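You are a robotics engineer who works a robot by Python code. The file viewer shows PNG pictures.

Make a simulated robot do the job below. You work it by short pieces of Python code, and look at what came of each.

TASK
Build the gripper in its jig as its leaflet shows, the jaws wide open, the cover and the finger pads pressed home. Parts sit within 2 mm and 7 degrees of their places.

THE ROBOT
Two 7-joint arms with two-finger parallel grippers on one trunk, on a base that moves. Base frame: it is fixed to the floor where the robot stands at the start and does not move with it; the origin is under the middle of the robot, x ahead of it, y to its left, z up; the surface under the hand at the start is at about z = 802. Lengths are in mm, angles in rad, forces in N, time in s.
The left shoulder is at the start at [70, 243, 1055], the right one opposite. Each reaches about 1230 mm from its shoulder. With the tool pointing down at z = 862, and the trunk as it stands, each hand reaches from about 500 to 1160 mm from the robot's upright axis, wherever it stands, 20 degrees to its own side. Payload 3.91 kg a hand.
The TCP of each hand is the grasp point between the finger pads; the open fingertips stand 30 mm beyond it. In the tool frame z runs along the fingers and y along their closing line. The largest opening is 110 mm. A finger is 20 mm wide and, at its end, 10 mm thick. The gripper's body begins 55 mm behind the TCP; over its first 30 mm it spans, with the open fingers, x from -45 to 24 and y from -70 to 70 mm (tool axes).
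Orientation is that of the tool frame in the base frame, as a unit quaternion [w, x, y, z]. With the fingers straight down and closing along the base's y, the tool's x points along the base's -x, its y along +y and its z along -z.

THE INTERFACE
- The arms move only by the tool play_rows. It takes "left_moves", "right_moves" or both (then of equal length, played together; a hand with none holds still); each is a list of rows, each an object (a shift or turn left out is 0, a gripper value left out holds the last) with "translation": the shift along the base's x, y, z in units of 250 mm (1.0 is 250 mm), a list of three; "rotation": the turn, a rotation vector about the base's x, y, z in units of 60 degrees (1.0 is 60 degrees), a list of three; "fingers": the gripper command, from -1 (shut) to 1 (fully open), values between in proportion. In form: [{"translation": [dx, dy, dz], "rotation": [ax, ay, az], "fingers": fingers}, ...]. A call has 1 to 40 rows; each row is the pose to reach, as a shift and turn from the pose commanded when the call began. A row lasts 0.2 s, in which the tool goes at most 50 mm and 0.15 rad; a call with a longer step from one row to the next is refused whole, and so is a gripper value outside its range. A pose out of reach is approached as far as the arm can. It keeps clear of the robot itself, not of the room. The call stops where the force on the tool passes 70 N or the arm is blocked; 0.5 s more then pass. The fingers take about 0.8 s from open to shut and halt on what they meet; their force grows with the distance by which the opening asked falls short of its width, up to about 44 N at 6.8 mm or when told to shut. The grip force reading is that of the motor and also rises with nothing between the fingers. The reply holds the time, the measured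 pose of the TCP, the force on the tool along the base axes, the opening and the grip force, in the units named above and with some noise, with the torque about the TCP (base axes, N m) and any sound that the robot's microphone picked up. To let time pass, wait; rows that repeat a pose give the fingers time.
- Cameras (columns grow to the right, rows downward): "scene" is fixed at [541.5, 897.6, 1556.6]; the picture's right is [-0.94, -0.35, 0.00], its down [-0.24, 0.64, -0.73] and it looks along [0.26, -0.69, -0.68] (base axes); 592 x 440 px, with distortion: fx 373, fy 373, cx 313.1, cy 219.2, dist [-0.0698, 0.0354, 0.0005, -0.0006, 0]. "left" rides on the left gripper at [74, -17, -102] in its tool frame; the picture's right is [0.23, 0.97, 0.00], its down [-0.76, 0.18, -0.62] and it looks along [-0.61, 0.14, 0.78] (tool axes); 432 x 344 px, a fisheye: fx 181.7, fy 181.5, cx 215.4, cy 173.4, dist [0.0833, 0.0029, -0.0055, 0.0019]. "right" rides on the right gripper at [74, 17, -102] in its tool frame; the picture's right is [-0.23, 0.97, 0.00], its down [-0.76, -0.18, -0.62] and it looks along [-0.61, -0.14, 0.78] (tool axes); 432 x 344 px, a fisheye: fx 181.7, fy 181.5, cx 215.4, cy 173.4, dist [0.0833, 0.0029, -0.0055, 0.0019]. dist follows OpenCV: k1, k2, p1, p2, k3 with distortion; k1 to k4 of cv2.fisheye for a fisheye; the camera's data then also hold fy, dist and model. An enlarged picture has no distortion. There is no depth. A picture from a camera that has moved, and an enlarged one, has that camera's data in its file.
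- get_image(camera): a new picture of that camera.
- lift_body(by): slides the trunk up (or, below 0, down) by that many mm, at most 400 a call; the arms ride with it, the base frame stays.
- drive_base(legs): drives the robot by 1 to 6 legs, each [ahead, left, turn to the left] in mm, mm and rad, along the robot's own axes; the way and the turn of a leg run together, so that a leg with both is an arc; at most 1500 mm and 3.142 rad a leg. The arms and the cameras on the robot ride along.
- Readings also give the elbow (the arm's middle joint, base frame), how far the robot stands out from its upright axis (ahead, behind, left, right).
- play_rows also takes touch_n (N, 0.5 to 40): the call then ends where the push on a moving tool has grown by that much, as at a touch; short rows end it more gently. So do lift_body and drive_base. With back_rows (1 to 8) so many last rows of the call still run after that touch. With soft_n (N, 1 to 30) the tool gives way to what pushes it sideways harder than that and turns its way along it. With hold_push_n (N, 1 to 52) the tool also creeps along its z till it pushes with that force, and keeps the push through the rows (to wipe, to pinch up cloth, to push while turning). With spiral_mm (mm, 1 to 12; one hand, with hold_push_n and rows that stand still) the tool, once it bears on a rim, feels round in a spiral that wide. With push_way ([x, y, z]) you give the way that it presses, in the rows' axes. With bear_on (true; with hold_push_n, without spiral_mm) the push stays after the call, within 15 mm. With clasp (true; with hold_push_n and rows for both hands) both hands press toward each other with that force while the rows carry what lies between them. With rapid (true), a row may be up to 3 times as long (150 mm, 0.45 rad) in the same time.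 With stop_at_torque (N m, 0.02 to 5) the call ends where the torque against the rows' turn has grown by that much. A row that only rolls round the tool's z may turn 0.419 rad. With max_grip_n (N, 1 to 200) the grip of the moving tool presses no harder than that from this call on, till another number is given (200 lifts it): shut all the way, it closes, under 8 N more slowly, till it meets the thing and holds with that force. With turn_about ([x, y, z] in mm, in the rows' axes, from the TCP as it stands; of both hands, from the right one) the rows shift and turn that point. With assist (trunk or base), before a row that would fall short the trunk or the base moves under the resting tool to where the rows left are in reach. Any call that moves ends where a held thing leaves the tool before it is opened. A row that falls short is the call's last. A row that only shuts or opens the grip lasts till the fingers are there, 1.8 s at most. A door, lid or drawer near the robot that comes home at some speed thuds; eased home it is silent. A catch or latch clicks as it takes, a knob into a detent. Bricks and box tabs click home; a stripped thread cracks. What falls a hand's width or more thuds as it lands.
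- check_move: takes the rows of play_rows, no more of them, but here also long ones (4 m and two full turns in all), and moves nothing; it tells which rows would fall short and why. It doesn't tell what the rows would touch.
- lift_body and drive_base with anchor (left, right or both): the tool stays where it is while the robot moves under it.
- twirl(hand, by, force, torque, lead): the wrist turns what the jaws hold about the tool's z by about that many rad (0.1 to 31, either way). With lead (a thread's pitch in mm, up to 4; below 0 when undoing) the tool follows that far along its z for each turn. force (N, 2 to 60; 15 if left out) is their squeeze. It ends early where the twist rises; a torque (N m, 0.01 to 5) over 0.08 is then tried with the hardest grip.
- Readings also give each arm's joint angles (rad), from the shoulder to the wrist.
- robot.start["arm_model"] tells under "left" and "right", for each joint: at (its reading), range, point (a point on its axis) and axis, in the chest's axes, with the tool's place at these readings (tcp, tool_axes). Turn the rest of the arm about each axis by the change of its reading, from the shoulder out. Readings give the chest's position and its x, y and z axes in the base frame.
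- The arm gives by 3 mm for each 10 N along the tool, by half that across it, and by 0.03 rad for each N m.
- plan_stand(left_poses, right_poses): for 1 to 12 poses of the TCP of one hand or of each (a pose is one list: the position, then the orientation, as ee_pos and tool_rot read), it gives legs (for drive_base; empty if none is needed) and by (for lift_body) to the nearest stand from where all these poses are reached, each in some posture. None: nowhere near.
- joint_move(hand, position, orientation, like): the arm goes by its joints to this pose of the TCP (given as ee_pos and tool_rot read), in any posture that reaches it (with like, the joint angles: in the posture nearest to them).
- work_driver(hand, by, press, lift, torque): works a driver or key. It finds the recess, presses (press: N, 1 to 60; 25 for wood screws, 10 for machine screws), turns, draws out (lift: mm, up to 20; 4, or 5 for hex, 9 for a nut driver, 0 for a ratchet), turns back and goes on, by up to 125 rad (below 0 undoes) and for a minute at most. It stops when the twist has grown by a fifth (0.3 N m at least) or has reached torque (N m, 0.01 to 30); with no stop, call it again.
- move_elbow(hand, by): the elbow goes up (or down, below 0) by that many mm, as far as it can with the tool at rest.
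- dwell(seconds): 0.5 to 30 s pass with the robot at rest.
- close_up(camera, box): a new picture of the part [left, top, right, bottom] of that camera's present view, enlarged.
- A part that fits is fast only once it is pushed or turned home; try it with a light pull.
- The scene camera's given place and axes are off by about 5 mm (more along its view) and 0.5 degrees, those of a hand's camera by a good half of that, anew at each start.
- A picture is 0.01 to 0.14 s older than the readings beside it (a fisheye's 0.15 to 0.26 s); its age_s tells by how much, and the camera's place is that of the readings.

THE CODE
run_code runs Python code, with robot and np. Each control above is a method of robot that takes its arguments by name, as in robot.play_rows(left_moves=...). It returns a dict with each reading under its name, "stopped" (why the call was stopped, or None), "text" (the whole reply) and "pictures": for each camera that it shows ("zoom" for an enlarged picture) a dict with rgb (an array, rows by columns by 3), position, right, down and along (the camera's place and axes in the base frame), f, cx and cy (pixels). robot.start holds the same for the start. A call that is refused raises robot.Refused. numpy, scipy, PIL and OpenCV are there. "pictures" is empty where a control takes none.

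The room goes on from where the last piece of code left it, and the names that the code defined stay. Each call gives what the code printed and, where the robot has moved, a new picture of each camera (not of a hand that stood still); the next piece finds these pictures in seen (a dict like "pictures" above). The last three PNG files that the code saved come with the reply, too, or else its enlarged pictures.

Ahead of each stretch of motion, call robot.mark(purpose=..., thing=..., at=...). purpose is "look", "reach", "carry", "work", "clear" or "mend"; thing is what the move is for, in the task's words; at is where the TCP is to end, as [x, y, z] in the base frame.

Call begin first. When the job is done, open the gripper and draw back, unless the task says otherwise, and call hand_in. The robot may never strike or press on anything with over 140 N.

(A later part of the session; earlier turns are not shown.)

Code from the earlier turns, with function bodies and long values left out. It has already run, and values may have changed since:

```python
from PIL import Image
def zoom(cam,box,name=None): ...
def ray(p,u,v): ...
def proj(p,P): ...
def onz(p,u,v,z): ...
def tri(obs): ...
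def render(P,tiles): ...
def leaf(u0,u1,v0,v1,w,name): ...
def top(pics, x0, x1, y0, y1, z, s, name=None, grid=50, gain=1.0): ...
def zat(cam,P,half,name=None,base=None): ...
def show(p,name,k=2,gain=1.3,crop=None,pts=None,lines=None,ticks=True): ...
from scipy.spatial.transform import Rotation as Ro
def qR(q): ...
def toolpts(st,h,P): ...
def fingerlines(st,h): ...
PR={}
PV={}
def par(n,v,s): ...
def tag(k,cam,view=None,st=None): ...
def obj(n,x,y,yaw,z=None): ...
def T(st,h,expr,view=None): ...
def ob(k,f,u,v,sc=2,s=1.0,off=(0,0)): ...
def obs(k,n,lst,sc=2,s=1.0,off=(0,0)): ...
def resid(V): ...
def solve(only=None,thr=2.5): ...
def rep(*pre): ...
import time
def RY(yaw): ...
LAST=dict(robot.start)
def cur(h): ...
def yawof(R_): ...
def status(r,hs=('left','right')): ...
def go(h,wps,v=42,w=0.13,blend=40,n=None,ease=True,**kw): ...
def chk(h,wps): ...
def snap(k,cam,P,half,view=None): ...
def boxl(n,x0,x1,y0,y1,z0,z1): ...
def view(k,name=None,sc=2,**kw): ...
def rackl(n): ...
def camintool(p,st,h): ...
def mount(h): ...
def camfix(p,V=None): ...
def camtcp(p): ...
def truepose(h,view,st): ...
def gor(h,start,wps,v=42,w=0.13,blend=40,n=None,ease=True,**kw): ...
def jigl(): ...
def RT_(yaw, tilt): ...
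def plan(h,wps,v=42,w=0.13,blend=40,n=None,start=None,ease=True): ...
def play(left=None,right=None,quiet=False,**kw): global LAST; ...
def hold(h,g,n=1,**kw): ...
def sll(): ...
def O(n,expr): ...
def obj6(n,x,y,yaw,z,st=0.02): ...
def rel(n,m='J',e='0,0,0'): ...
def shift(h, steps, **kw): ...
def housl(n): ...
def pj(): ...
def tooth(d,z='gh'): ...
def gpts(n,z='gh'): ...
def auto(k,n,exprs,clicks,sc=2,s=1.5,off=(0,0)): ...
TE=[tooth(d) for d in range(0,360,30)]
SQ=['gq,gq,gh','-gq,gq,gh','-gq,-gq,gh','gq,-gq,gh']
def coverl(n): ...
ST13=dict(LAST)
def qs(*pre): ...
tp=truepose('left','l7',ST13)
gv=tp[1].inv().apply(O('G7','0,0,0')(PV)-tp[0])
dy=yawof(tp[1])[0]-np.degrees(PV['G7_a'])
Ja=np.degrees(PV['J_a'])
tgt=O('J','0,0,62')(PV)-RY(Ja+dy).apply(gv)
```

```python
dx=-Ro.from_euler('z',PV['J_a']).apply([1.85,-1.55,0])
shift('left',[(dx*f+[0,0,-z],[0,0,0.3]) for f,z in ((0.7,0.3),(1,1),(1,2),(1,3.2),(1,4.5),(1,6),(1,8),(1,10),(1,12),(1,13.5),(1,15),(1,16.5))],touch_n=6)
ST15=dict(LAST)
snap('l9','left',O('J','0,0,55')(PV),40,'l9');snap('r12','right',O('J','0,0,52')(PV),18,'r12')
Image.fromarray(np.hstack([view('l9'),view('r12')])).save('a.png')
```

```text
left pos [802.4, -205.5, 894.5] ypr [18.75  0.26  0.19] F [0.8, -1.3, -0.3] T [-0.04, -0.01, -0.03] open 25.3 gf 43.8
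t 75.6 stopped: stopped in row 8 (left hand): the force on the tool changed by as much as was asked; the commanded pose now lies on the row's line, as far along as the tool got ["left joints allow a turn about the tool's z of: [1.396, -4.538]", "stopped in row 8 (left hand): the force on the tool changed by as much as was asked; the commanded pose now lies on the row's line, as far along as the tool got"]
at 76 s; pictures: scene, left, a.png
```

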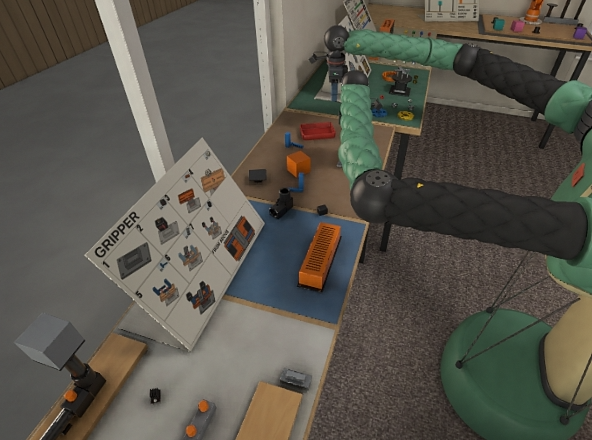

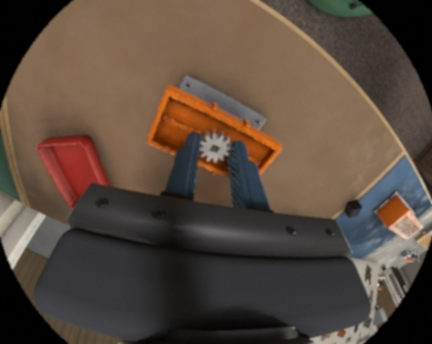

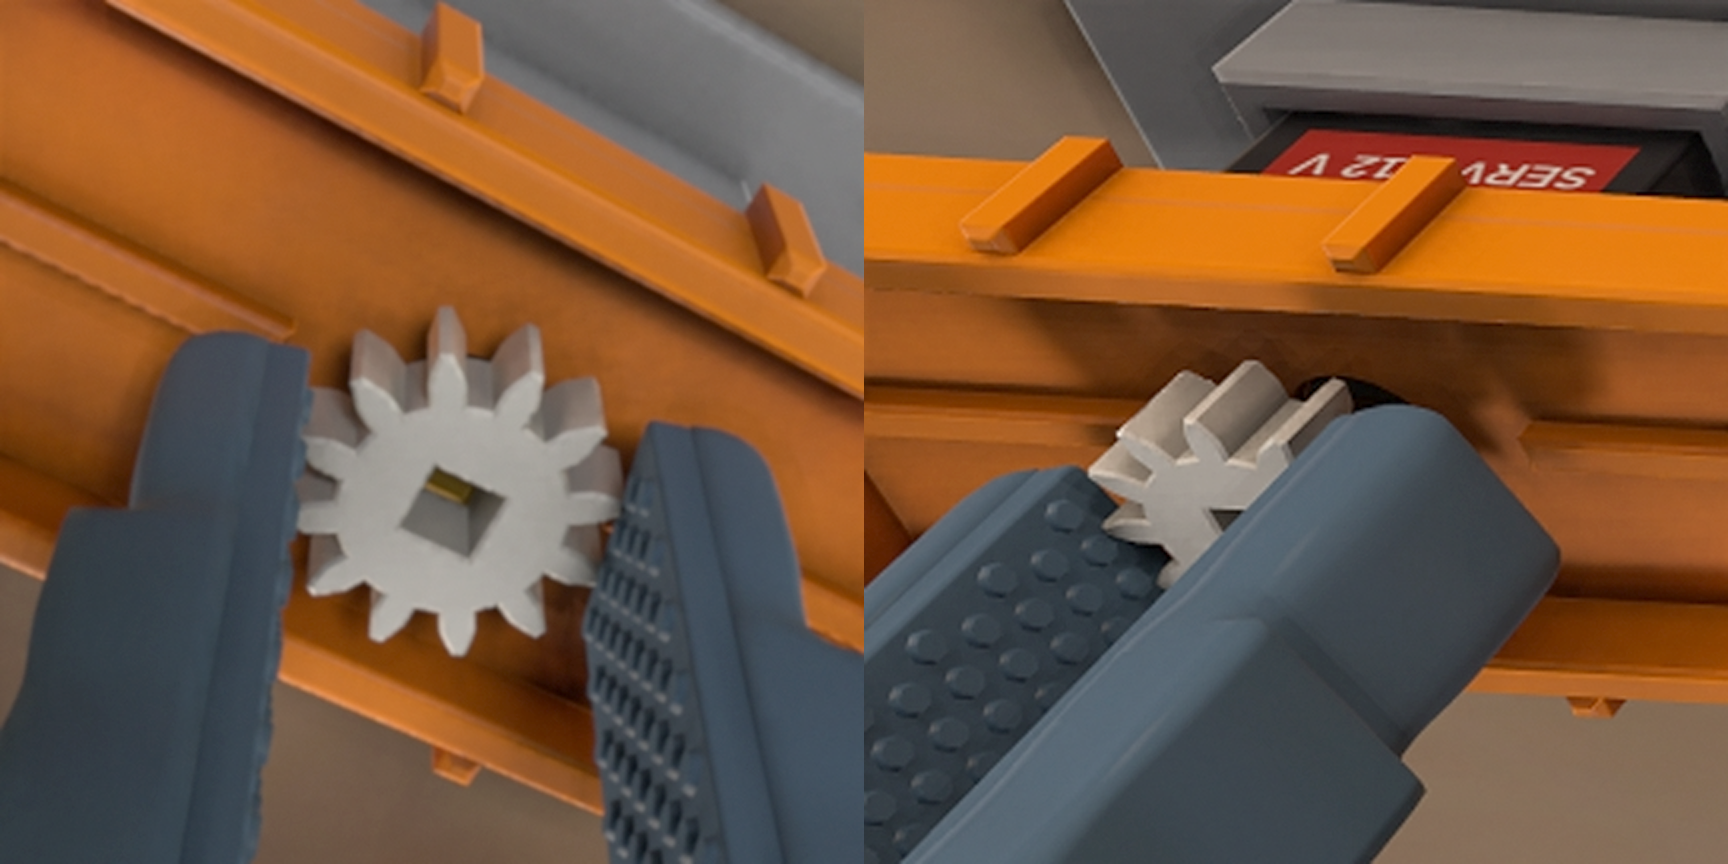

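```python
for n,v in dict(ra=13.5,rb=17,rc=29).items(): par(n,v,2)
RB=['-rb,rc,hb','-ra,rc,hb','ra,rc,hb','rb,rc,hb']
obs('r11b','HJ',[(e,*c_) for e,c_ in zip(RB,[(252,66),(301,68),(640,88),(688,91)])],s=1.5)
obs('r10b','HJ',[(e,*c_) for e,c_ in zip(RB,[(153,102),(197,104),(540,125),(584,127)])],s=1.5)
obs('r12','HJ',[(e,*c_) for e,c_ in zip(RB,[(1064,136),(1107,138),(1412,156),(1454,158)])],s=1.2,off=(864,0))
obs('l8','HJ',[('-ra,-rc,hb',788,110),('-rb,-rc,hb',826,128)],s=1.5)
obs('l9','HJ',[('rb,-rc,hb',442,2),('ra,-rc,hb',480,20),('-ra,-rc,hb',766,183),('-rb,-rc,hb',801,201)],s=1.5)
obj6('G9',PV['J_x'],PV['J_y'],3.3,859,0.01)
TB=[tooth(d,0) for d in range(0,360,30)]
auto('l9','G9',TE,[(445,352),(538,372),(604,429),(620,513),(539,636),(457,654),(376,640),(309,593),(298,519),(303,438),(353,379)]);auto('l9','G9',SQ,[(434,465),(507,499),(472,561),(401,526)]);auto('l9','G9',TB,[(445,306),(531,323),(360,331),(593,379)],s=2)
auto('r12','G9',TE,[(1186,423),(1119,433),(1090,470),(1104,525),(1276,446)],s=2,off=(864,0));auto('r12','G9',TB,[(1251,361),(1186,371),(1336,378)],s=2,off=(864,0))
qs('G9','l9_','r12_','ra','rb','rc');rep('G9','ra','rb','rc','l9');rel('G9','SJ');rel('G9','HJ');
```

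```text
rms 0.63 n 462
  out l9 G9:gr*0.50000,gr*-0.86603,gh [-5.45 -0.16]
G9_x=804.79(0.16)  G9_y=-206.96(0.16)  G9_a=3.29(0.31)  G9_z=858.12(0.26)  G9_tx=-0.00(0.01)  G9_ty=-0.01(0.01)
ra=13.37(0.08)
rb=16.93(0.08)
rc=28.88(0.08)
l9_vp0=2.06(0.20)  l9_vr0=-0.00(0.08)  l9_vp1=-1.55(0.22)  l9_vr1=0.00(0.09)  l9_vp2=-0.93(0.58)  l9_vr2=-0.01(0.08)
G9 in SJ [ 0.5  -0.44 49.35] dyaw -0.27 tilt [-0.24 -0.49]
G9 in HJ [ 0.25  0.38 21.54] dyaw 90.25 tilt [-0.24 -0.49]
at 76 s; pictures: none, as the robot has not moved
```

```python
shift('left',[[-0.15,0.1,-z] for z in (1.5,3,4.5,6,7.5,9,10.5,12)],touch_n=12)
ST16=dict(LAST)
snap('l10','left',O('J','0,0,55')(PV),40,'l10');snap('r13','right',O('J','0,0,52')(PV),18,'r13')
obj('GJ',PV['SJ_x'],PV['SJ_y'],np.degrees(PV['SJ_a']),PV['HJ_z']+PV['hf'])
Image.fromarray(np.hstack([view('l10',pts=gpts('GJ')),view('r13',pts=gpts('GJ'))])).save('a.png')
```

```text
left pos [803.1, -205.8, 886.5] ypr [18.76 -0.19  0.26] F [1.7, -0.4, 10.9] T [0.07, -0.08, 0.0] open 25.3 gf 44.0
t 77.5 stopped: None ["left joints allow a turn about the tool's z of: [1.396, -4.712]"]
at 78 s; pictures: scene, left, a.png
```

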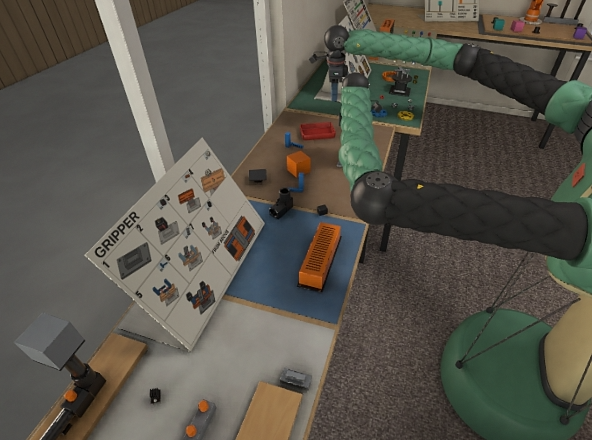

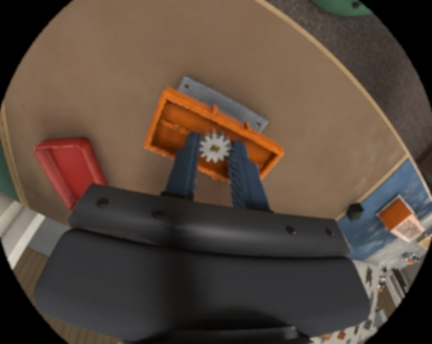

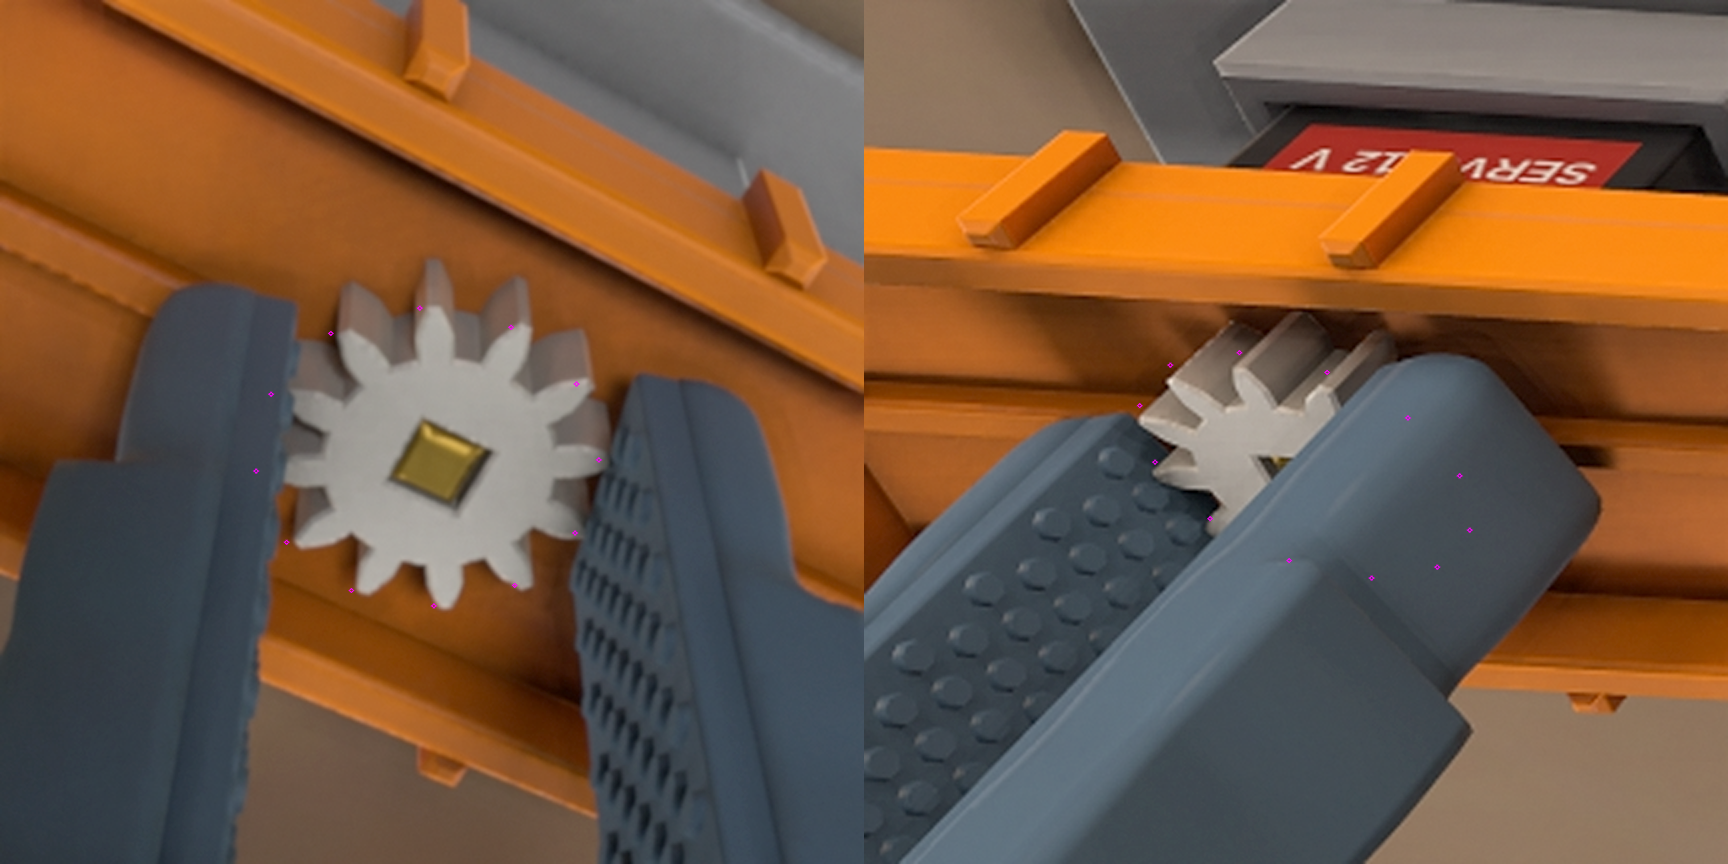

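```python
robot.mark(purpose='clear',thing='pinion',at=[803,-206,940])
shift('left',[([0,0,2],None,36),[0,0,3.5]],quiet=True)
p0=cur('left')[0];Ca=np.degrees(PV['C_a'])
chk('left',[(p0+[0,0,50],18),([681,590,935],Ca),([681,598,845],Ca)])
robot.mark(purpose='reach',thing='cover',at=[681,598,846])
go('left',[(p0+[0,0,52],None,None),([683,585,940],Ca,26),([681.1,597.7,872],Ca,None)],v=44,blend=35)
ST17=dict(LAST)
snap('l11','left',O('C','0,0,12')(PV),50,'l11');snap('r14','right',O('J','0,0,45')(PV),38,'r14');snap('s14','scene',O('J','0,0,45')(PV),20)
view('l11','a.png',lines=coverl('C'));view('r14','b.png',pts=gpts('GJ'),lines=housl('HJ'));view('s14','c.png',pts=gpts('GJ'),lines=housl('HJ'));
```

```text
left every row is in reach
left pos [682.0, 595.9, 873.3] ypr [ 4.13  0.44 -0.59] F [0.1, 0.0, 0.9] T [-0.01, -0.02, 0.0] open 26.4 gf 0.0
t 84.2 stopped: None ["left joints allow a turn about the tool's z of: [0.349, -5.585]"]
at 84 s; pictures: scene, left, a.png, b.png, c.png
```

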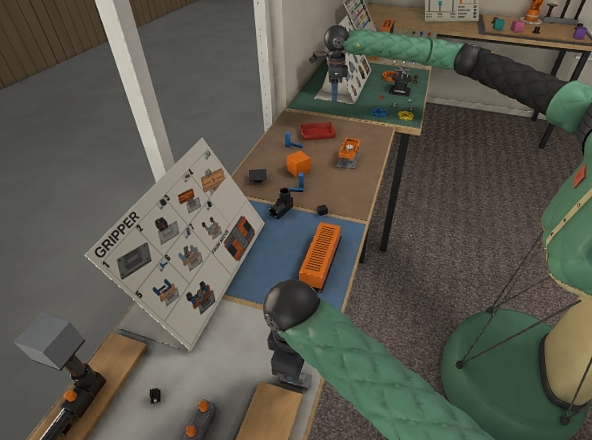

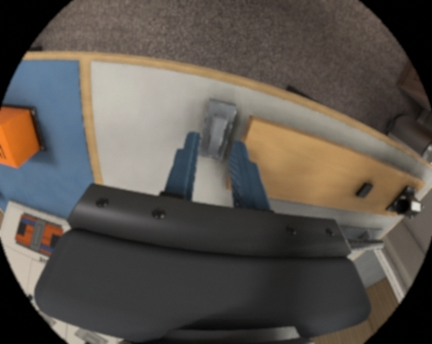

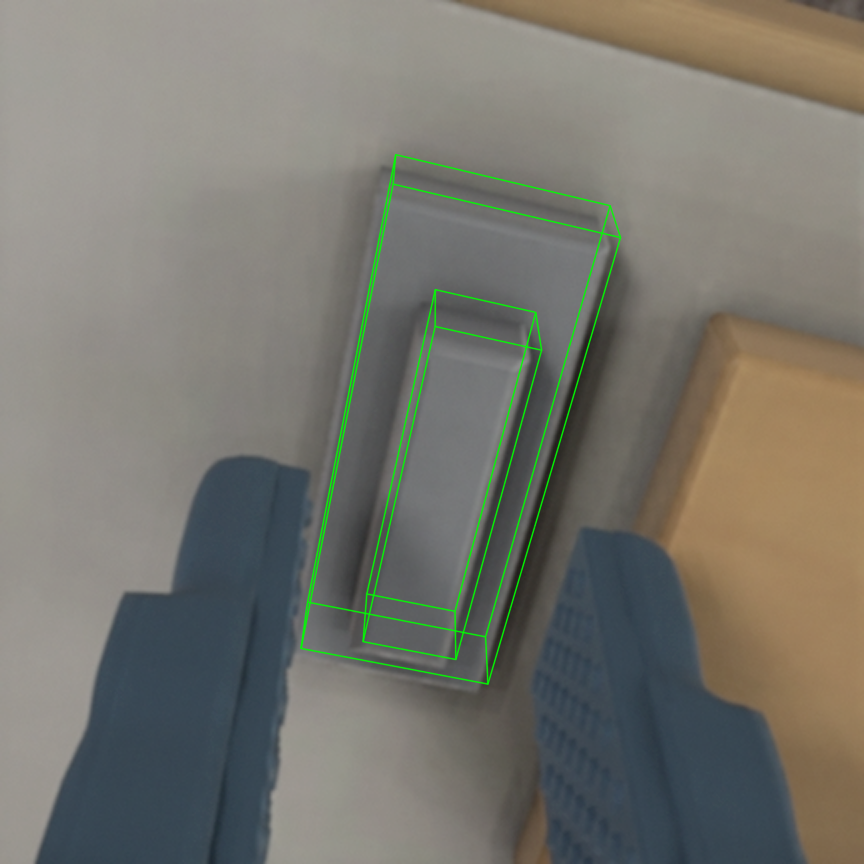

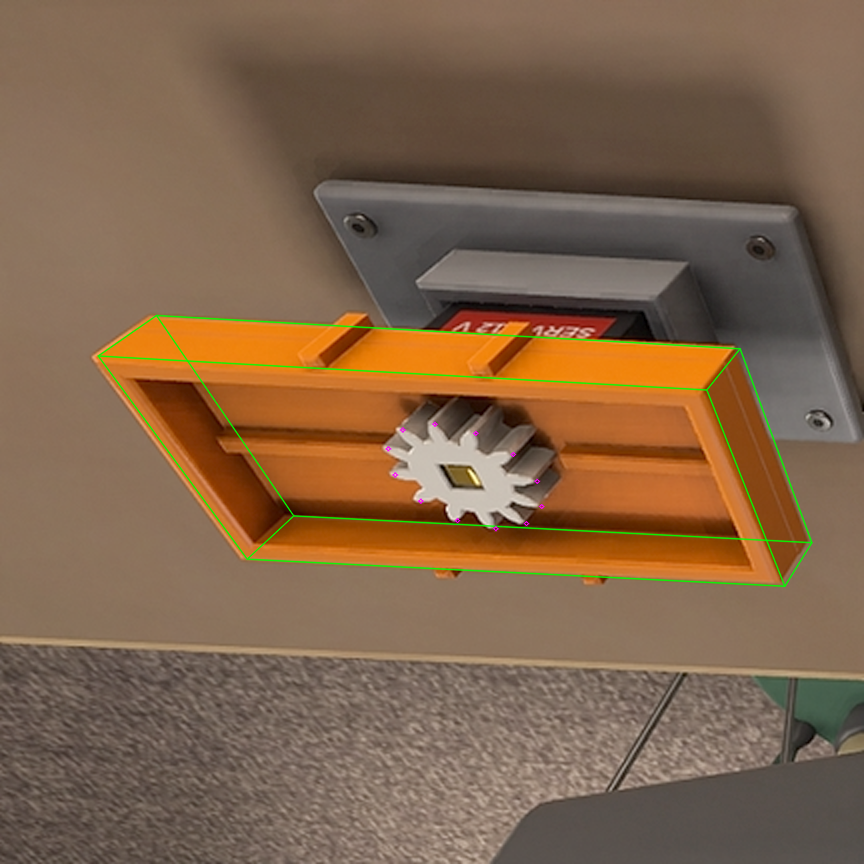

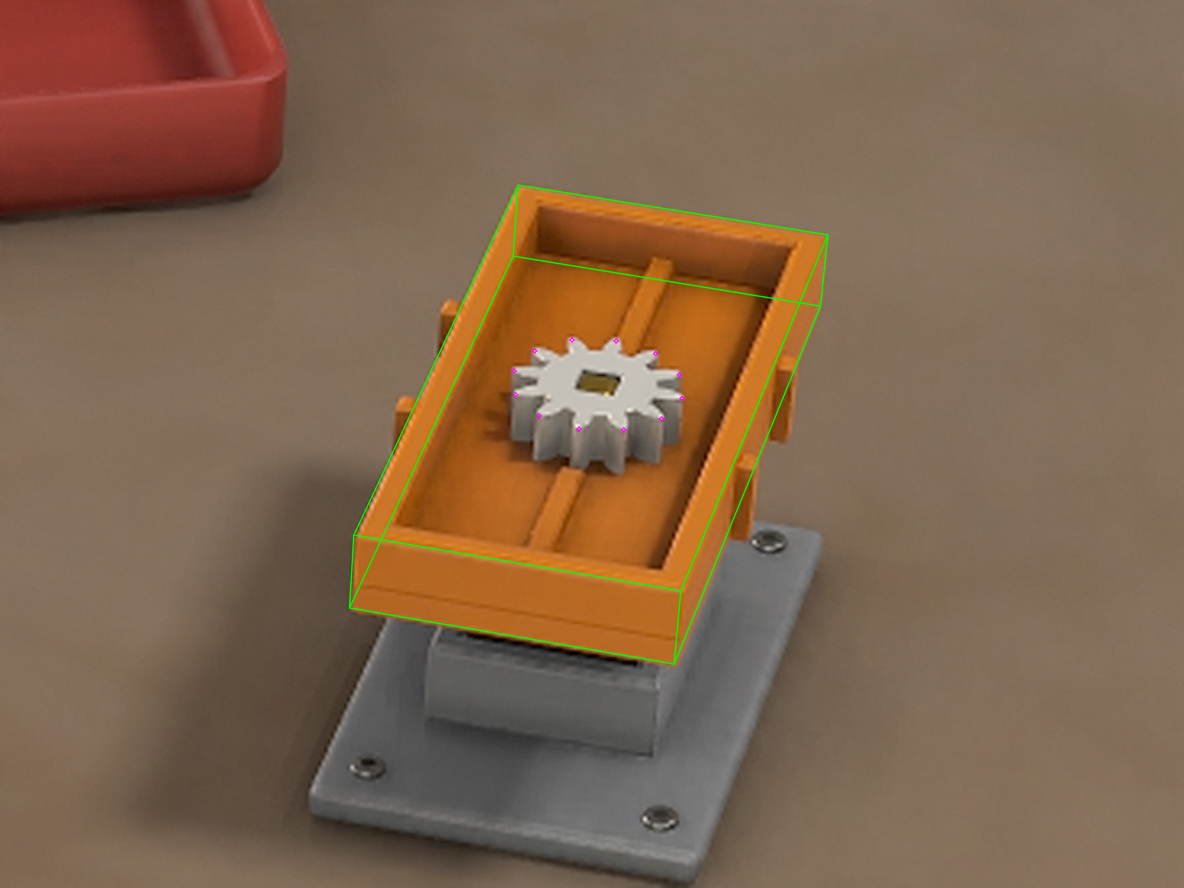

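```python
Ka=np.degrees(PV['K2_a'])-270
robot.mark(purpose='reach',thing='rack with jaw',at=[1044,-216,862])
go('right',[([1040,-222,945],Ka,None),(O('K2','0,0,97')(PV),Ka,None)],v=40,blend=30)
ST18=dict(LAST)
snap('r15','right',O('K2','20,5,22')(PV),58,'r15');snap('r15b','right',O('K2','32,14,5')(PV),28,'r15')
Image.fromarray(np.hstack([view('r15',lines=rackl('K2')),view('r15b')])).save('a.png')
```

```text
right pos [1042.8, -217.9, 899.9] ypr [-96.65  -0.02   0.32] F [0.6, -0.4, -0.2] T [-0.01, 0.02, 0.01] open 34.0 gf 0.1
t 87.7 stopped: None ["right joints allow a turn about the tool's z of: [4.014, -1.92]"]
at 88 s; pictures: scene, right, a.png
```

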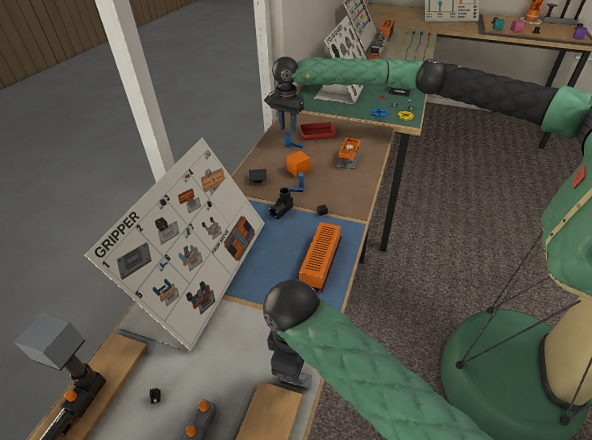

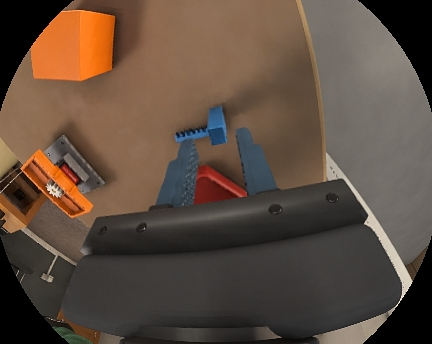

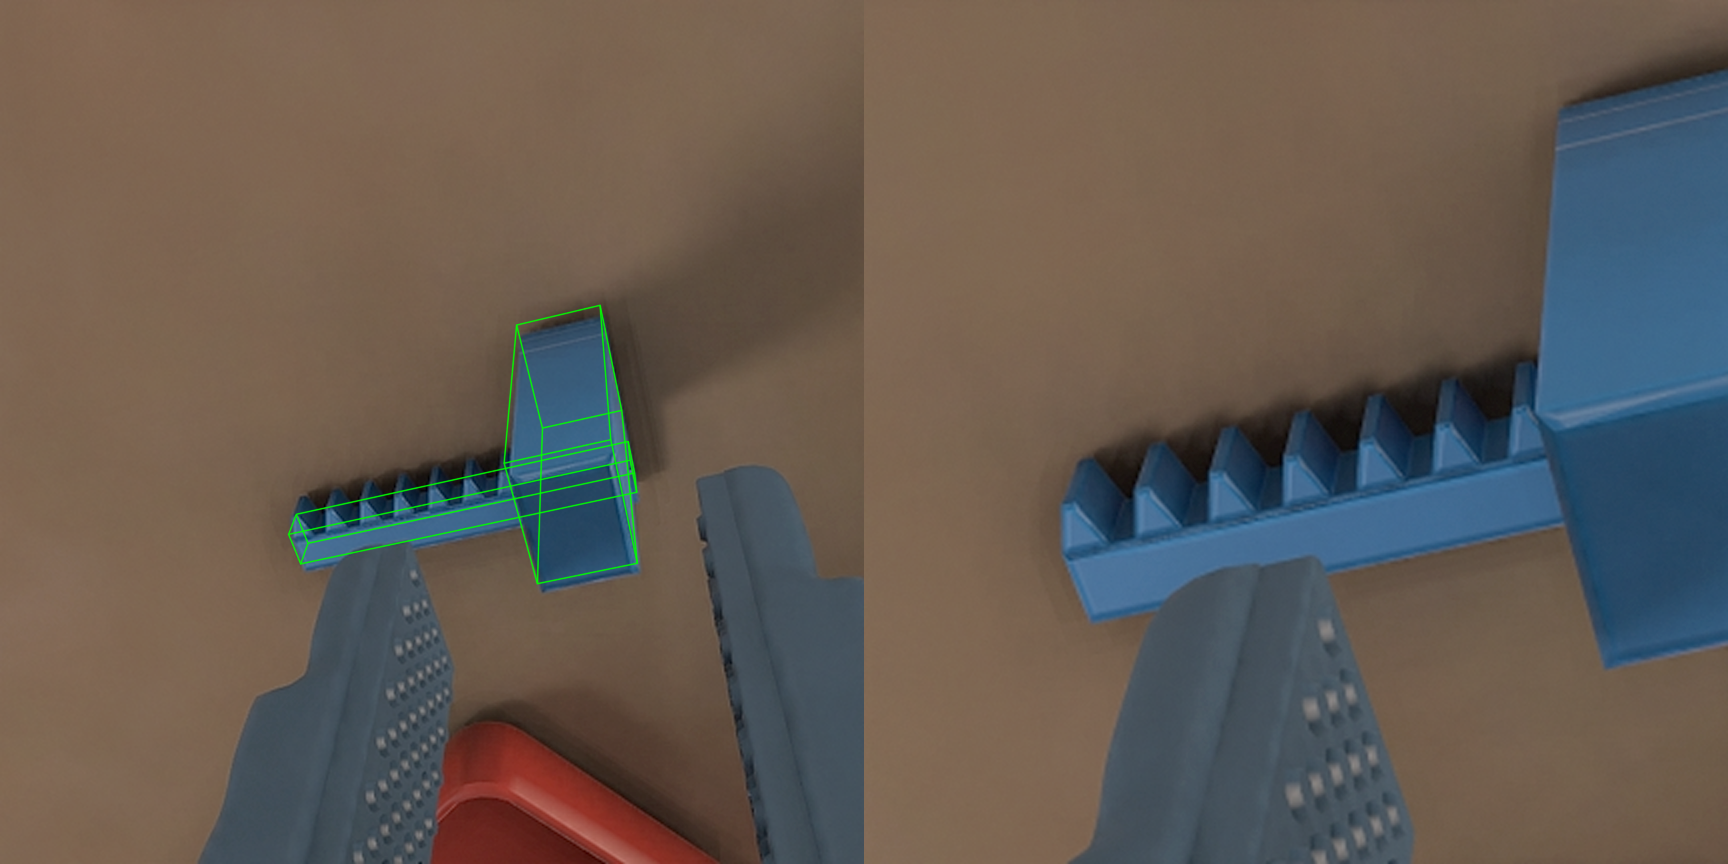

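```python
for n,v in dict(kt=52,kp=6.28,kty=10.3,kth=7.5).items(): par(n,v,3)
obs('r15','K2',[('kx,-ky,0',521,334),('-kx,-ky,0',603,317),('kx,-ky,kh',508,473),('-kx,-ky,kh',614,449),('-kx,ky,kh',640,572),('kx,ky,kh',541,592),('kl,kb,kbh',304,571)])
obs('r15b','K2',[('kx,-ky,0',1560,107),('kx,-ky,kh',1536,415),('kx,ky,kh',1604,669),('kl,kb,kbh',1091,622)]+[(f'kt-{i}*kp,kty,0',*c_) for i,c_ in enumerate([(1086,459),(1158,443),(1231,427),(1303,411),(1377,395),(1451,378),(1525,363)])]+[(f'kt-{i}*kp,kty,kth',*c_) for i,c_ in enumerate([(1070,503),(1145,488),(1219,472),(1295,456),(1370,440),(1446,424),(1522,408)])],s=1.5,off=(864,0))
obs('l11','C',[('-cx,-cy,0',383,168),('-cx,cy,0',600,217),('-cx,cy,ch',611,247),('cx,cy,ch',479,691),('-cgx,cgy,cgh',531,360),('-cgx,-cgy,cgh',417,336),('cgx,cgy,cgh',445,668),('cgx,-cgy,cgh',351,649),('-cgx,cgy,ch',525,324)],s=1.5)
t0=time.time();solve(thr=3);print(time.time()-t0);rep('right','K2','k','r15','C','c','l11')
print('gap centres',[round(PV['kt']-(i+.5)*PV['kp'],2) for i in range(3)])
```

```text
rms 0.62 n 496
  out r5 J:-jix,jiy,jiz [-4.3  -0.33]
  out hs0 H:-hix,-hiy,hiz [ 4.15 -1.7 ]
  out l8 G8:gr*-0.50000,gr*0.86603,gh [ 4.22 -0.71]
  out l9 G9:gr*0.50000,gr*-0.86603,gh [-5.39 -0.15]
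17.997722148895264
right_p0=-0.83(0.21)  right_r0=-0.24(0.06)  right_p1=1.05(0.36)  right_r1=0.14(0.06)  right_p2=0.47(0.48)  right_r2=0.00(0.05)
K2_x=1043.92(0.39)  K2_y=-215.75(0.38)  K2_a=173.16(0.19)
kx=6.99(0.07)  ky=8.99(0.08)  kh=54.35(0.16)  kb=20.80(0.17)  kbh=7.89(0.21)  kl=54.48(0.21)  kt=52.11(0.24)  kp=6.26(0.04)  kty=10.22(0.17)  kth=8.32(0.29)
r15_vp0=-0.27(0.44)  r15_vr0=0.02(0.08)  r15_vp1=1.53(0.50)  r15_vr1=0.01(0.08)  r15_vp2=0.30(0.74)  r15_vr2=0.01(0.08)
C_x=681.55(0.55)  C_y=597.14(0.64)  C_a=4.32(0.16)
cx=29.89(0.12)  cy=12.79(0.11)  ch=11.77(0.50)  cgx=19.93(0.10)  cgy=5.91(0.10)  cgh=23.23(0.49)
l11_vp0=-1.01(0.64)  l11_vr0=-0.00(0.09)  l11_vp1=0.55(0.65)  l11_vr1=0.00(0.09)  l11_vp2=-0.55(0.84)  l11_vr2=-0.00(0.08)
gap centres [np.float64(48.98), np.float64(42.73), np.float64(36.47)]
at 88 s; pictures: none, as the robot has not moved
```

```python
tp=truepose('right','r15',ST18);Ka=np.degrees(PV['K2_a'])-270
gor('right',tp,[(O('K2','0,0,59')(PV),Ka,22)],v=18,quiet=True)
hold('right',0,2)
ST19=dict(LAST)
snap('r16','right',O('K2','20,5,22')(PV),62,'r16')
view('r16','a.png',lines=rackl('K2'));
```

```text
right pos [1045.6, -216.9, 861.6] ypr [-97.22   0.02  -0.32] F [0.0, -0.5, -1.1] T [-0.01, 0.0, 0.02] open 13.1 gf 43.9
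t 90.0 stopped: None ["right joints allow a turn about the tool's z of: [4.014, -1.92]"]
at 90 s; pictures: scene, right, a.png
```

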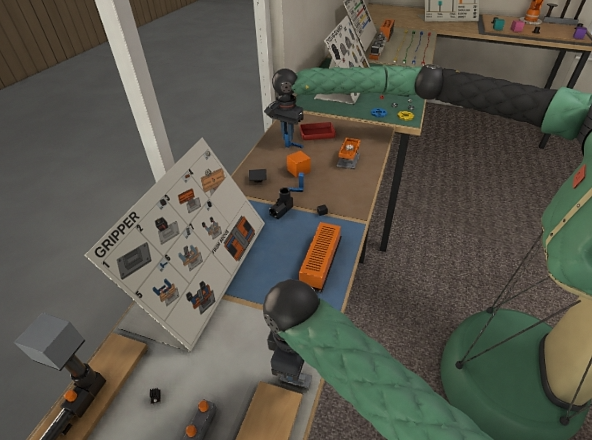

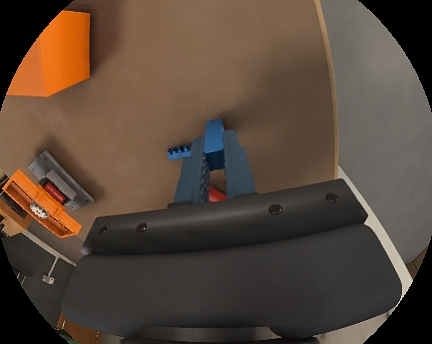

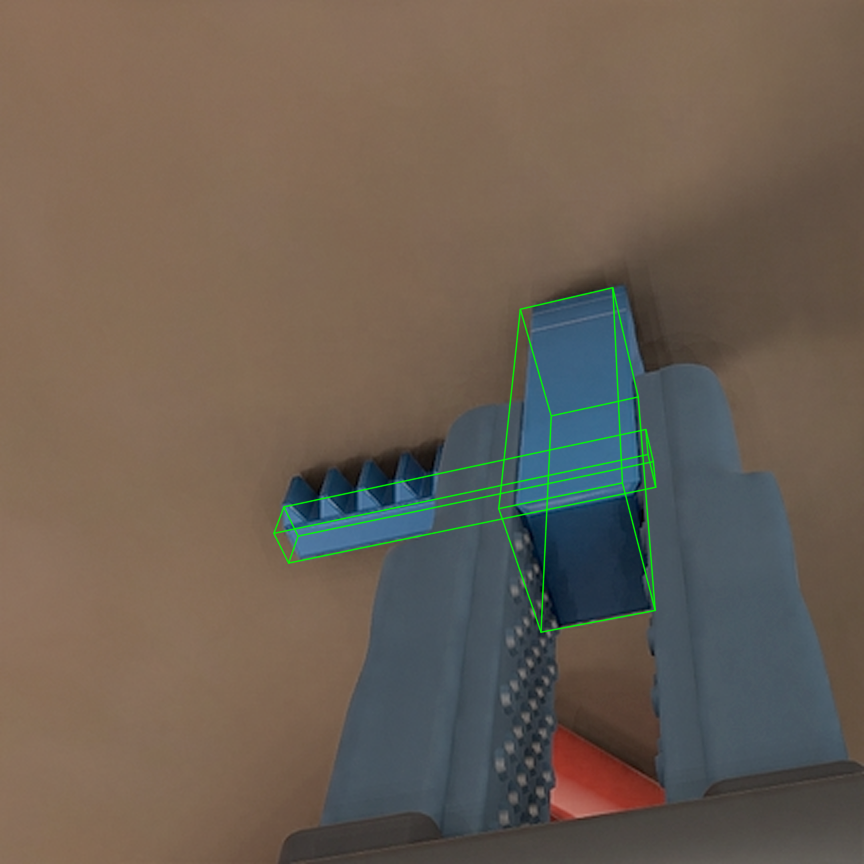

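```python
def rteeth(lst,z,i0=0): return [(f'kt-{i+i0}*kp,kty,{z}',*c_) for i,c_ in enumerate(lst)]
obj6('K16',PV['K2_x'],PV['K2_y'],np.degrees(PV['K2_a']),PV['zt'],0.01)
for a_ in 'xyz': PR['K16_'+a_]=(PV['K16_'+a_],0.6)
obs('r16','K16',[('kx,-ky,0',533,308),('-kx,-ky,0',624,287),('kx,-ky,kh',518,508),('-kx,-ky,kh',641,482),('kl,kb,kbh',299,558),('kx,ky,kh',558,628)]+rteeth([(298,475),(335,467),(371,459),(408,452)],0))
qs('K16','r16_');rep('K16','r16')
def objR(n): return Ro.from_euler('z',PV[n+'_a'])*Ro.from_rotvec([PV.get(n+'_tx',0),PV.get(n+'_ty',0),0])
def inhand(n,tp): return tp[1].inv().apply(O(n,'0,0,0')(PV)-tp[0]),tp[1].inv()*objR(n)
def handfor(ih,pos,R_):
    Rt=R_*ih[1].inv();return np.array(pos)-Rt.apply(ih[0]),Rt
tp=truepose('right','r16',ST19);ih=inhand('K16',tp);print(ih[0])
tgt,Rt=handfor(ih,O('HJ','-42.6,0,28')(PV),Ro.from_euler('z',PV['HJ_a']));print(tgt,yawof(Rt))
robot.mark(purpose='carry',thing='rack with jaw',at=[float(tgt[0]),float(tgt[1]),float(tgt[2]-14)])
gor('right',tp,[([1040,-216,948],None,None),([tgt[0]+3,tgt[1],948],Rt,None),(tgt,Rt,None)],v=35,blend=30)
ST20=dict(LAST)
snap('r17a','right',O('HJ','-38,0,35')(PV),50,'r17');snap('r17b','right',O('HJ','15,0,24')(PV),50,'r17');snap('s17','scene',O('HJ','-20,0,35')(PV),18)
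obj6('K17',*O('HJ','-42.6,0,0')(PV)[:2],np.degrees(PV['HJ_a']),PV['HJ_z']+28,0.01)
Image.fromarray(np.hstack([view('r17a'),view('r17b')])).save('a.png');view('s17','b.png');
```

```text
rms 0.62 n 506
  out l9 G9:gr*0.50000,gr*-0.86603,gh [-5.39 -0.15]
K16_x=1044.21(0.55)  K16_y=-215.94(0.55)  K16_a=172.66(0.28)  K16_z=802.46(0.56)  K16_tx=-0.01(0.00)  K16_ty=-0.00(0.00)
r16_vp0=-1.34(0.58)  r16_vr0=-0.01(0.09)  r16_vp1=0.88(0.62)  r16_vr1=0.01(0.08)  r16_vp2=1.27(0.76)  r16_vr2=0.00(0.09)
[ 0.43 -0.08 60.41]
[ 801.65 -164.08  925.05] [ 3.15 -0.79  0.11]
right pos [802.3, -163.7, 922.3] ypr [ 3.44 -0.58 -0.1 ] F [0.3, 0.2, -0.5] T [0.0, 0.01, 0.01] open 13.1 gf 44.8
t 94.2 stopped: None ["right joints allow a turn about the tool's z of: [5.236, -0.698]"]
at 94 s; pictures: scene, right, a.png, b.png
```

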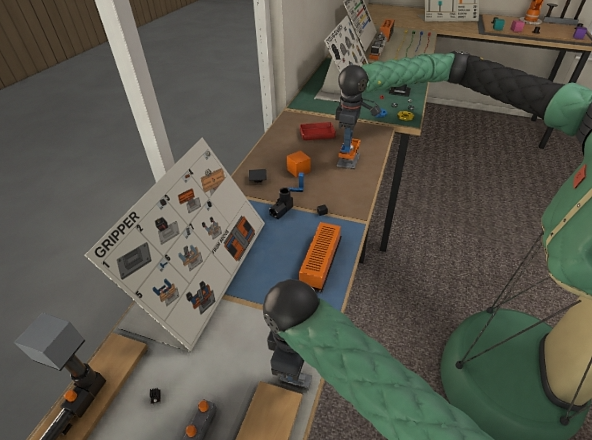

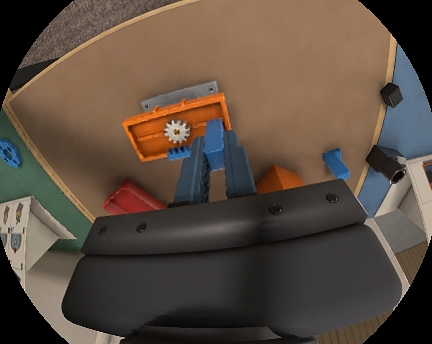

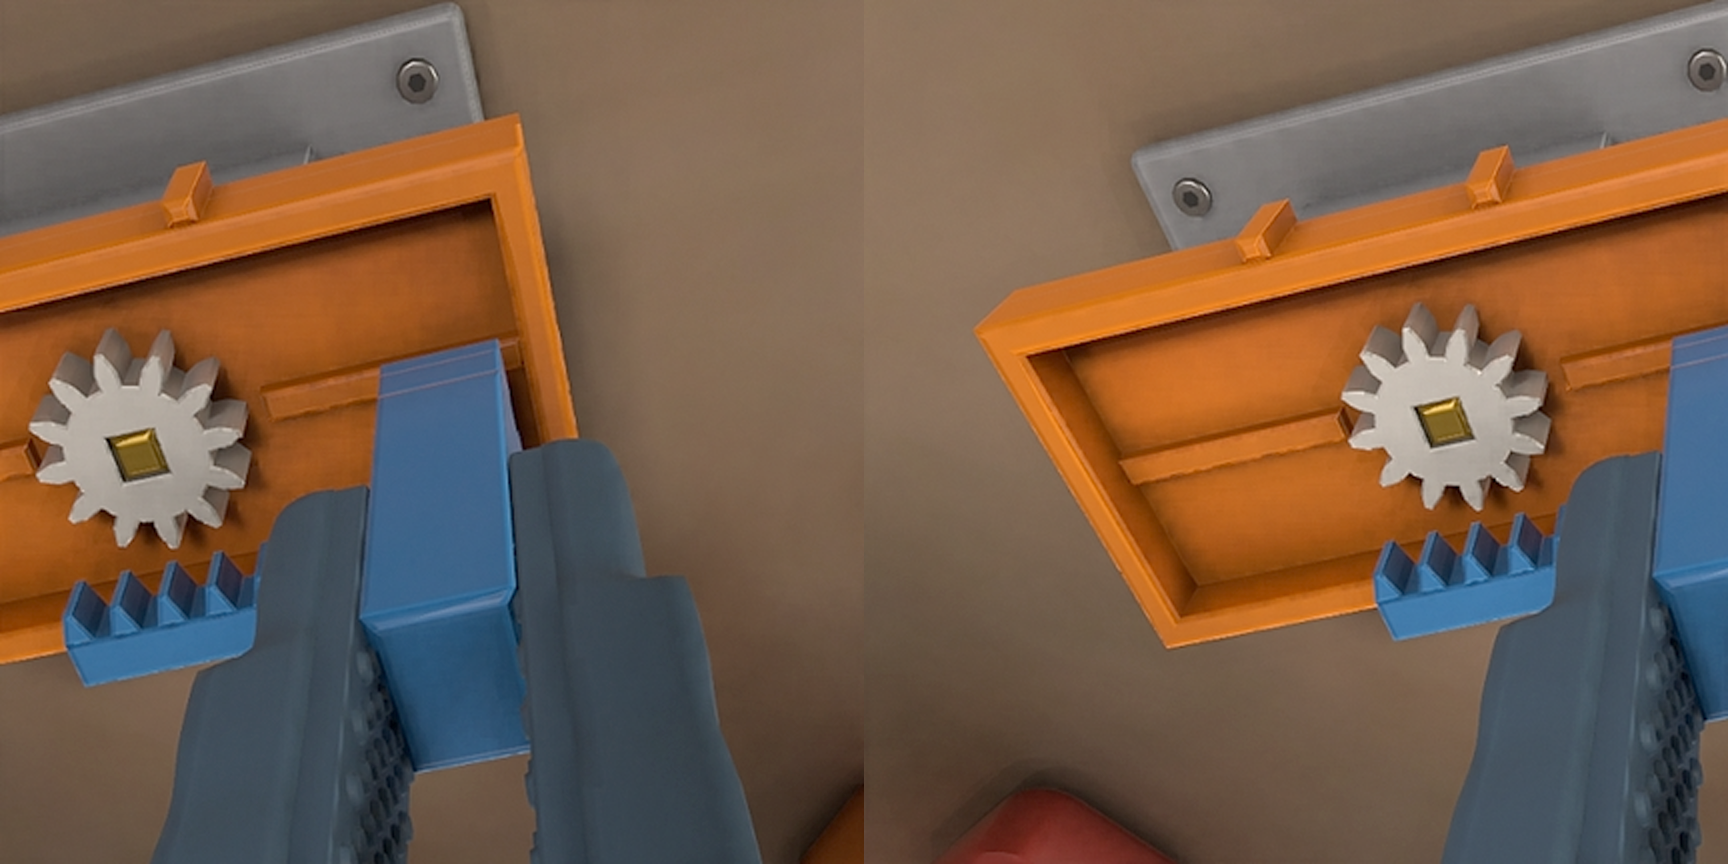

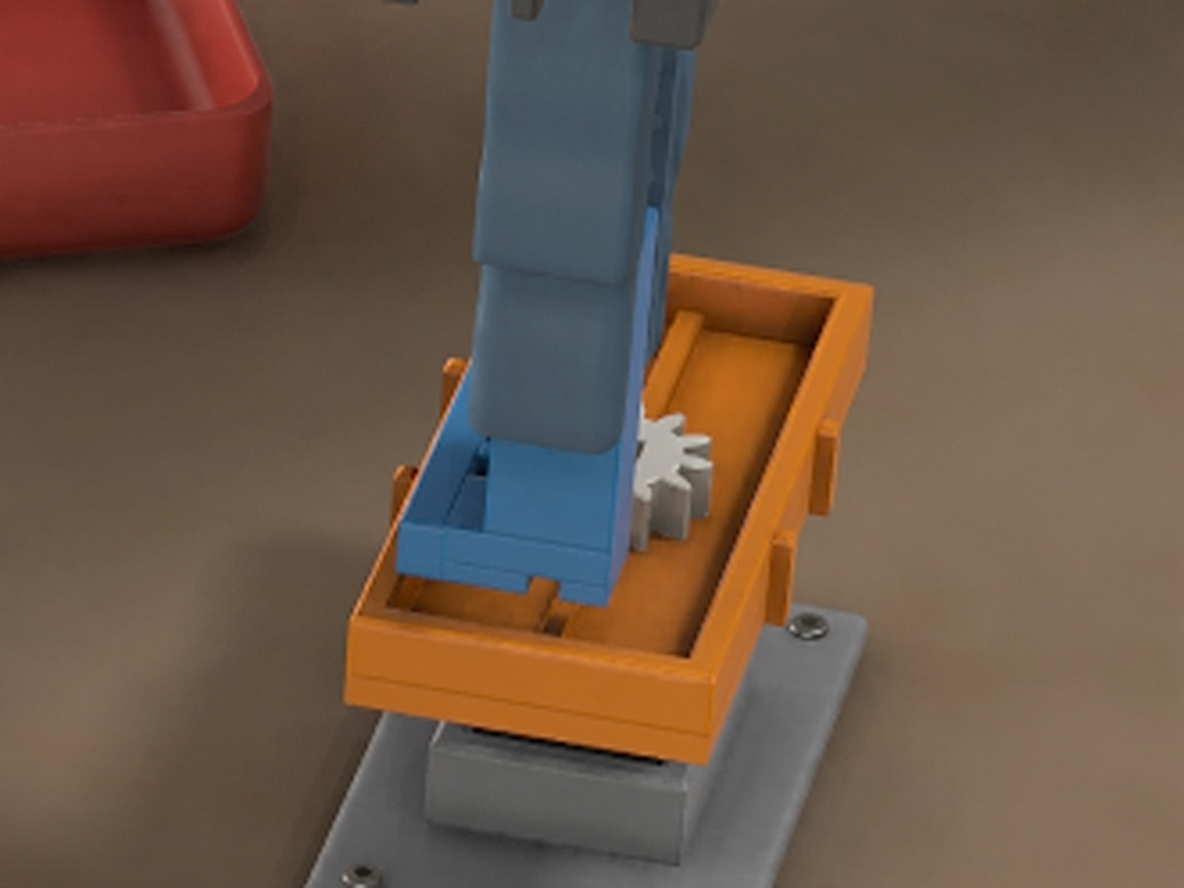

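```python
obj6('HK',PV['HJ_x'],PV['HJ_y'],np.degrees(PV['HJ_a']),PV['HJ_z'],0.005);PR['HK_z']=(PV['HJ_z'],0.3)
obs('r17a','HK',[('-hx,-hy,hb',518,114),('-hx,-hy,hh',525,148),('-hix,-hiy,hiz',492,198),('-ra,-rc,hb',178,166),('-rb,-rc,hb',206,161),('-rx,0,rz',269,406)])
obs('r17b','HK',[('hx,-hy,hh',975,331),('hx,-hy,hb',1014,290),('hx,hy,hh',1168,648),('hix,-hiy,hiz',1026,356),('hix,hiy,hiz',1179,617),('rb,-rc,hb',1266,204),('ra,-rc,hb',1288,199),('-ra,-rc,hb',1482,151),('-rb,-rc,hb',1507,145)],off=(864,0))
obs('r17a','J',[('-jsx,jsy,jsz',417,82)]);obs('r17b','J',[('-jsx,-jsy,jsz',1192,198)],off=(864,0))
obs('r17a','K17',[('kx,-ky,0',381,365),('-kx,-ky,0',498,339),('kx,-ky,kh',361,619),('-kx,-ky,kh',517,586),('kx,ky,kh',414,772),('kl,kb,kbh',86,686)]+rteeth([(81,582),(127,571),(173,561),(220,551)],0))
auto('r17a','GJ',TE,[(100,356),(154,358),(202,387),(233,435),(237,486),(215,526),(174,547),(122,545),(73,519),(40,474),(30,424),(53,380)],s=1.2)
PR['GJ_z']=(PV['HJ_z']+PV['hf'],0.3)
obs('s17','HK',[('-hx,hy,hh',350,617),('-hx,-hy,hh',712,677),('-hx,hy,hb',345,702),('-hx,-hy,hb',707,765),('hx,-hy,hh',874,287)])
obs('s17','K17',[('-kx,kb,0',397,571),('-kx,-ky,0',607,605),('-kx,kb,kbh',399,522)])
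qs('K17','r17_','HK','GJ','right_','k');rep('HK','K17','r17','k');rel('HK');rel('GJ','HK');d=rel('K17','HK');rel('K17','HK','kl,kb,0');rel('K17','HK','-kx,kb,0');
```

```text
rms 0.66 n 553
  out l9 G9:gr*0.50000,gr*-0.86603,gh [-5.39 -0.15]
HK_x=803.47(0.15)  HK_y=-205.64(0.25)  HK_a=-86.81(0.10)  HK_z=836.74(0.20)  HK_tx=-0.00(0.00)  HK_ty=0.00(0.00)
K17_x=802.40(0.19)  K17_y=-165.19(0.28)  K17_a=-85.73(0.21)  K17_z=865.51(0.29)  K17_tx=-0.01(0.00)  K17_ty=-0.01(0.00)
r17_vp0=0.55(0.19)  r17_vr0=-0.11(0.08)  r17_vp1=-0.96(0.27)  r17_vr1=-0.06(0.08)  r17_vp2=3.73(0.34)  r17_vr2=0.07(0.08)
kx=7.00(0.05)  ky=8.95(0.05)  kh=54.37(0.09)  kb=20.72(0.10)  kbh=7.92(0.15)  kl=54.54(0.13)  kt=52.16(0.11)  kp=6.27(0.03)  kty=10.21(0.08)  kth=8.33(0.26)
HK in J [-0.9   1.01 34.01] dyaw -90.05 tilt [-0.13  0.23]
GJ in HK [ 0.64  0.06 13.79] dyaw 89.67 tilt [0. 0.]
K17 in HK [-40.45   1.17  28.77] dyaw 1.08 tilt [-0.64 -0.64]
K17 in HK [13.68 22.92 29.15] dyaw 1.08 tilt [-0.64 -0.64]
K17 in HK [-47.84  21.76  28.46] dyaw 1.08 tilt [-0.64 -0.64]
at 94 s; pictures: none, as the robot has not moved
```

```python
def corr(n,tp,pos,R_,ftilt=0.5):
    # hand shift and turn that bring held object n to pos, R_
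    rv=(R_*objR(n).inv()).as_rotvec();rv[:2]*=ftilt
    o=O(n,'0,0,0')(PV);newp=np.array(pos)+Ro.from_rotvec(rv).apply(tp[0]-o)
    return newp-tp[0],np.degrees(rv)
tp=truepose('right','r17',ST20)
pos=O('HK','-42.4,0,0')(PV);pos[2]=PV['K17_z']
dx,rv=corr('K17',tp,pos,objR('HK'));print(dx,rv)
shift('right',[(dx*f+[0,0,-z],rv*f) for f,z in ((0.7,0.3),(1,1),(1,2),(1,3.2),(1,4.5),(1,6),(1,8),(1,10),(1,12),(1,14),(1,15.5),(1,17),(1,18.5))],touch_n=7)
ST21=dict(LAST)
snap('r18a','right',O('HK','-25,0,25')(PV),56,'r18');snap('s18','scene',O('HJ','-20,0,35')(PV),18)
obj6('KL',*O('HK','-42.5,0,0')(PV)[:2],np.degrees(PV['HK_a']),PV['HK_z']+PV['hf'],0.01)
view('r18a','a.png');view('s18','b.png',lines=rackl('KL'));
```

```text
[-1.51  1.39  0.  ] [ 0.45 -0.22 -1.08]
right pos [800.9, -162.9, 921.2] ypr [ 2.52 -0.79  0.36] F [0.2, 0.7, 0.7] T [-0.13, -0.04, 0.02] open 13.1 gf 43.9
t 96.3 stopped: stopped in row 8 (right hand): the force on the tool changed by as much as was asked; the commanded pose now lies on the row's line, as far along as the tool got ["right joints allow a turn about the tool's z of: [5.061, -0.698]", "stopped in row 8 (right hand): the force on the tool changed by as much as was asked; the commanded pose now lies on the row's line, as far along as the tool got"]
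at 96 s; pictures: scene, right, a.png, b.png
```

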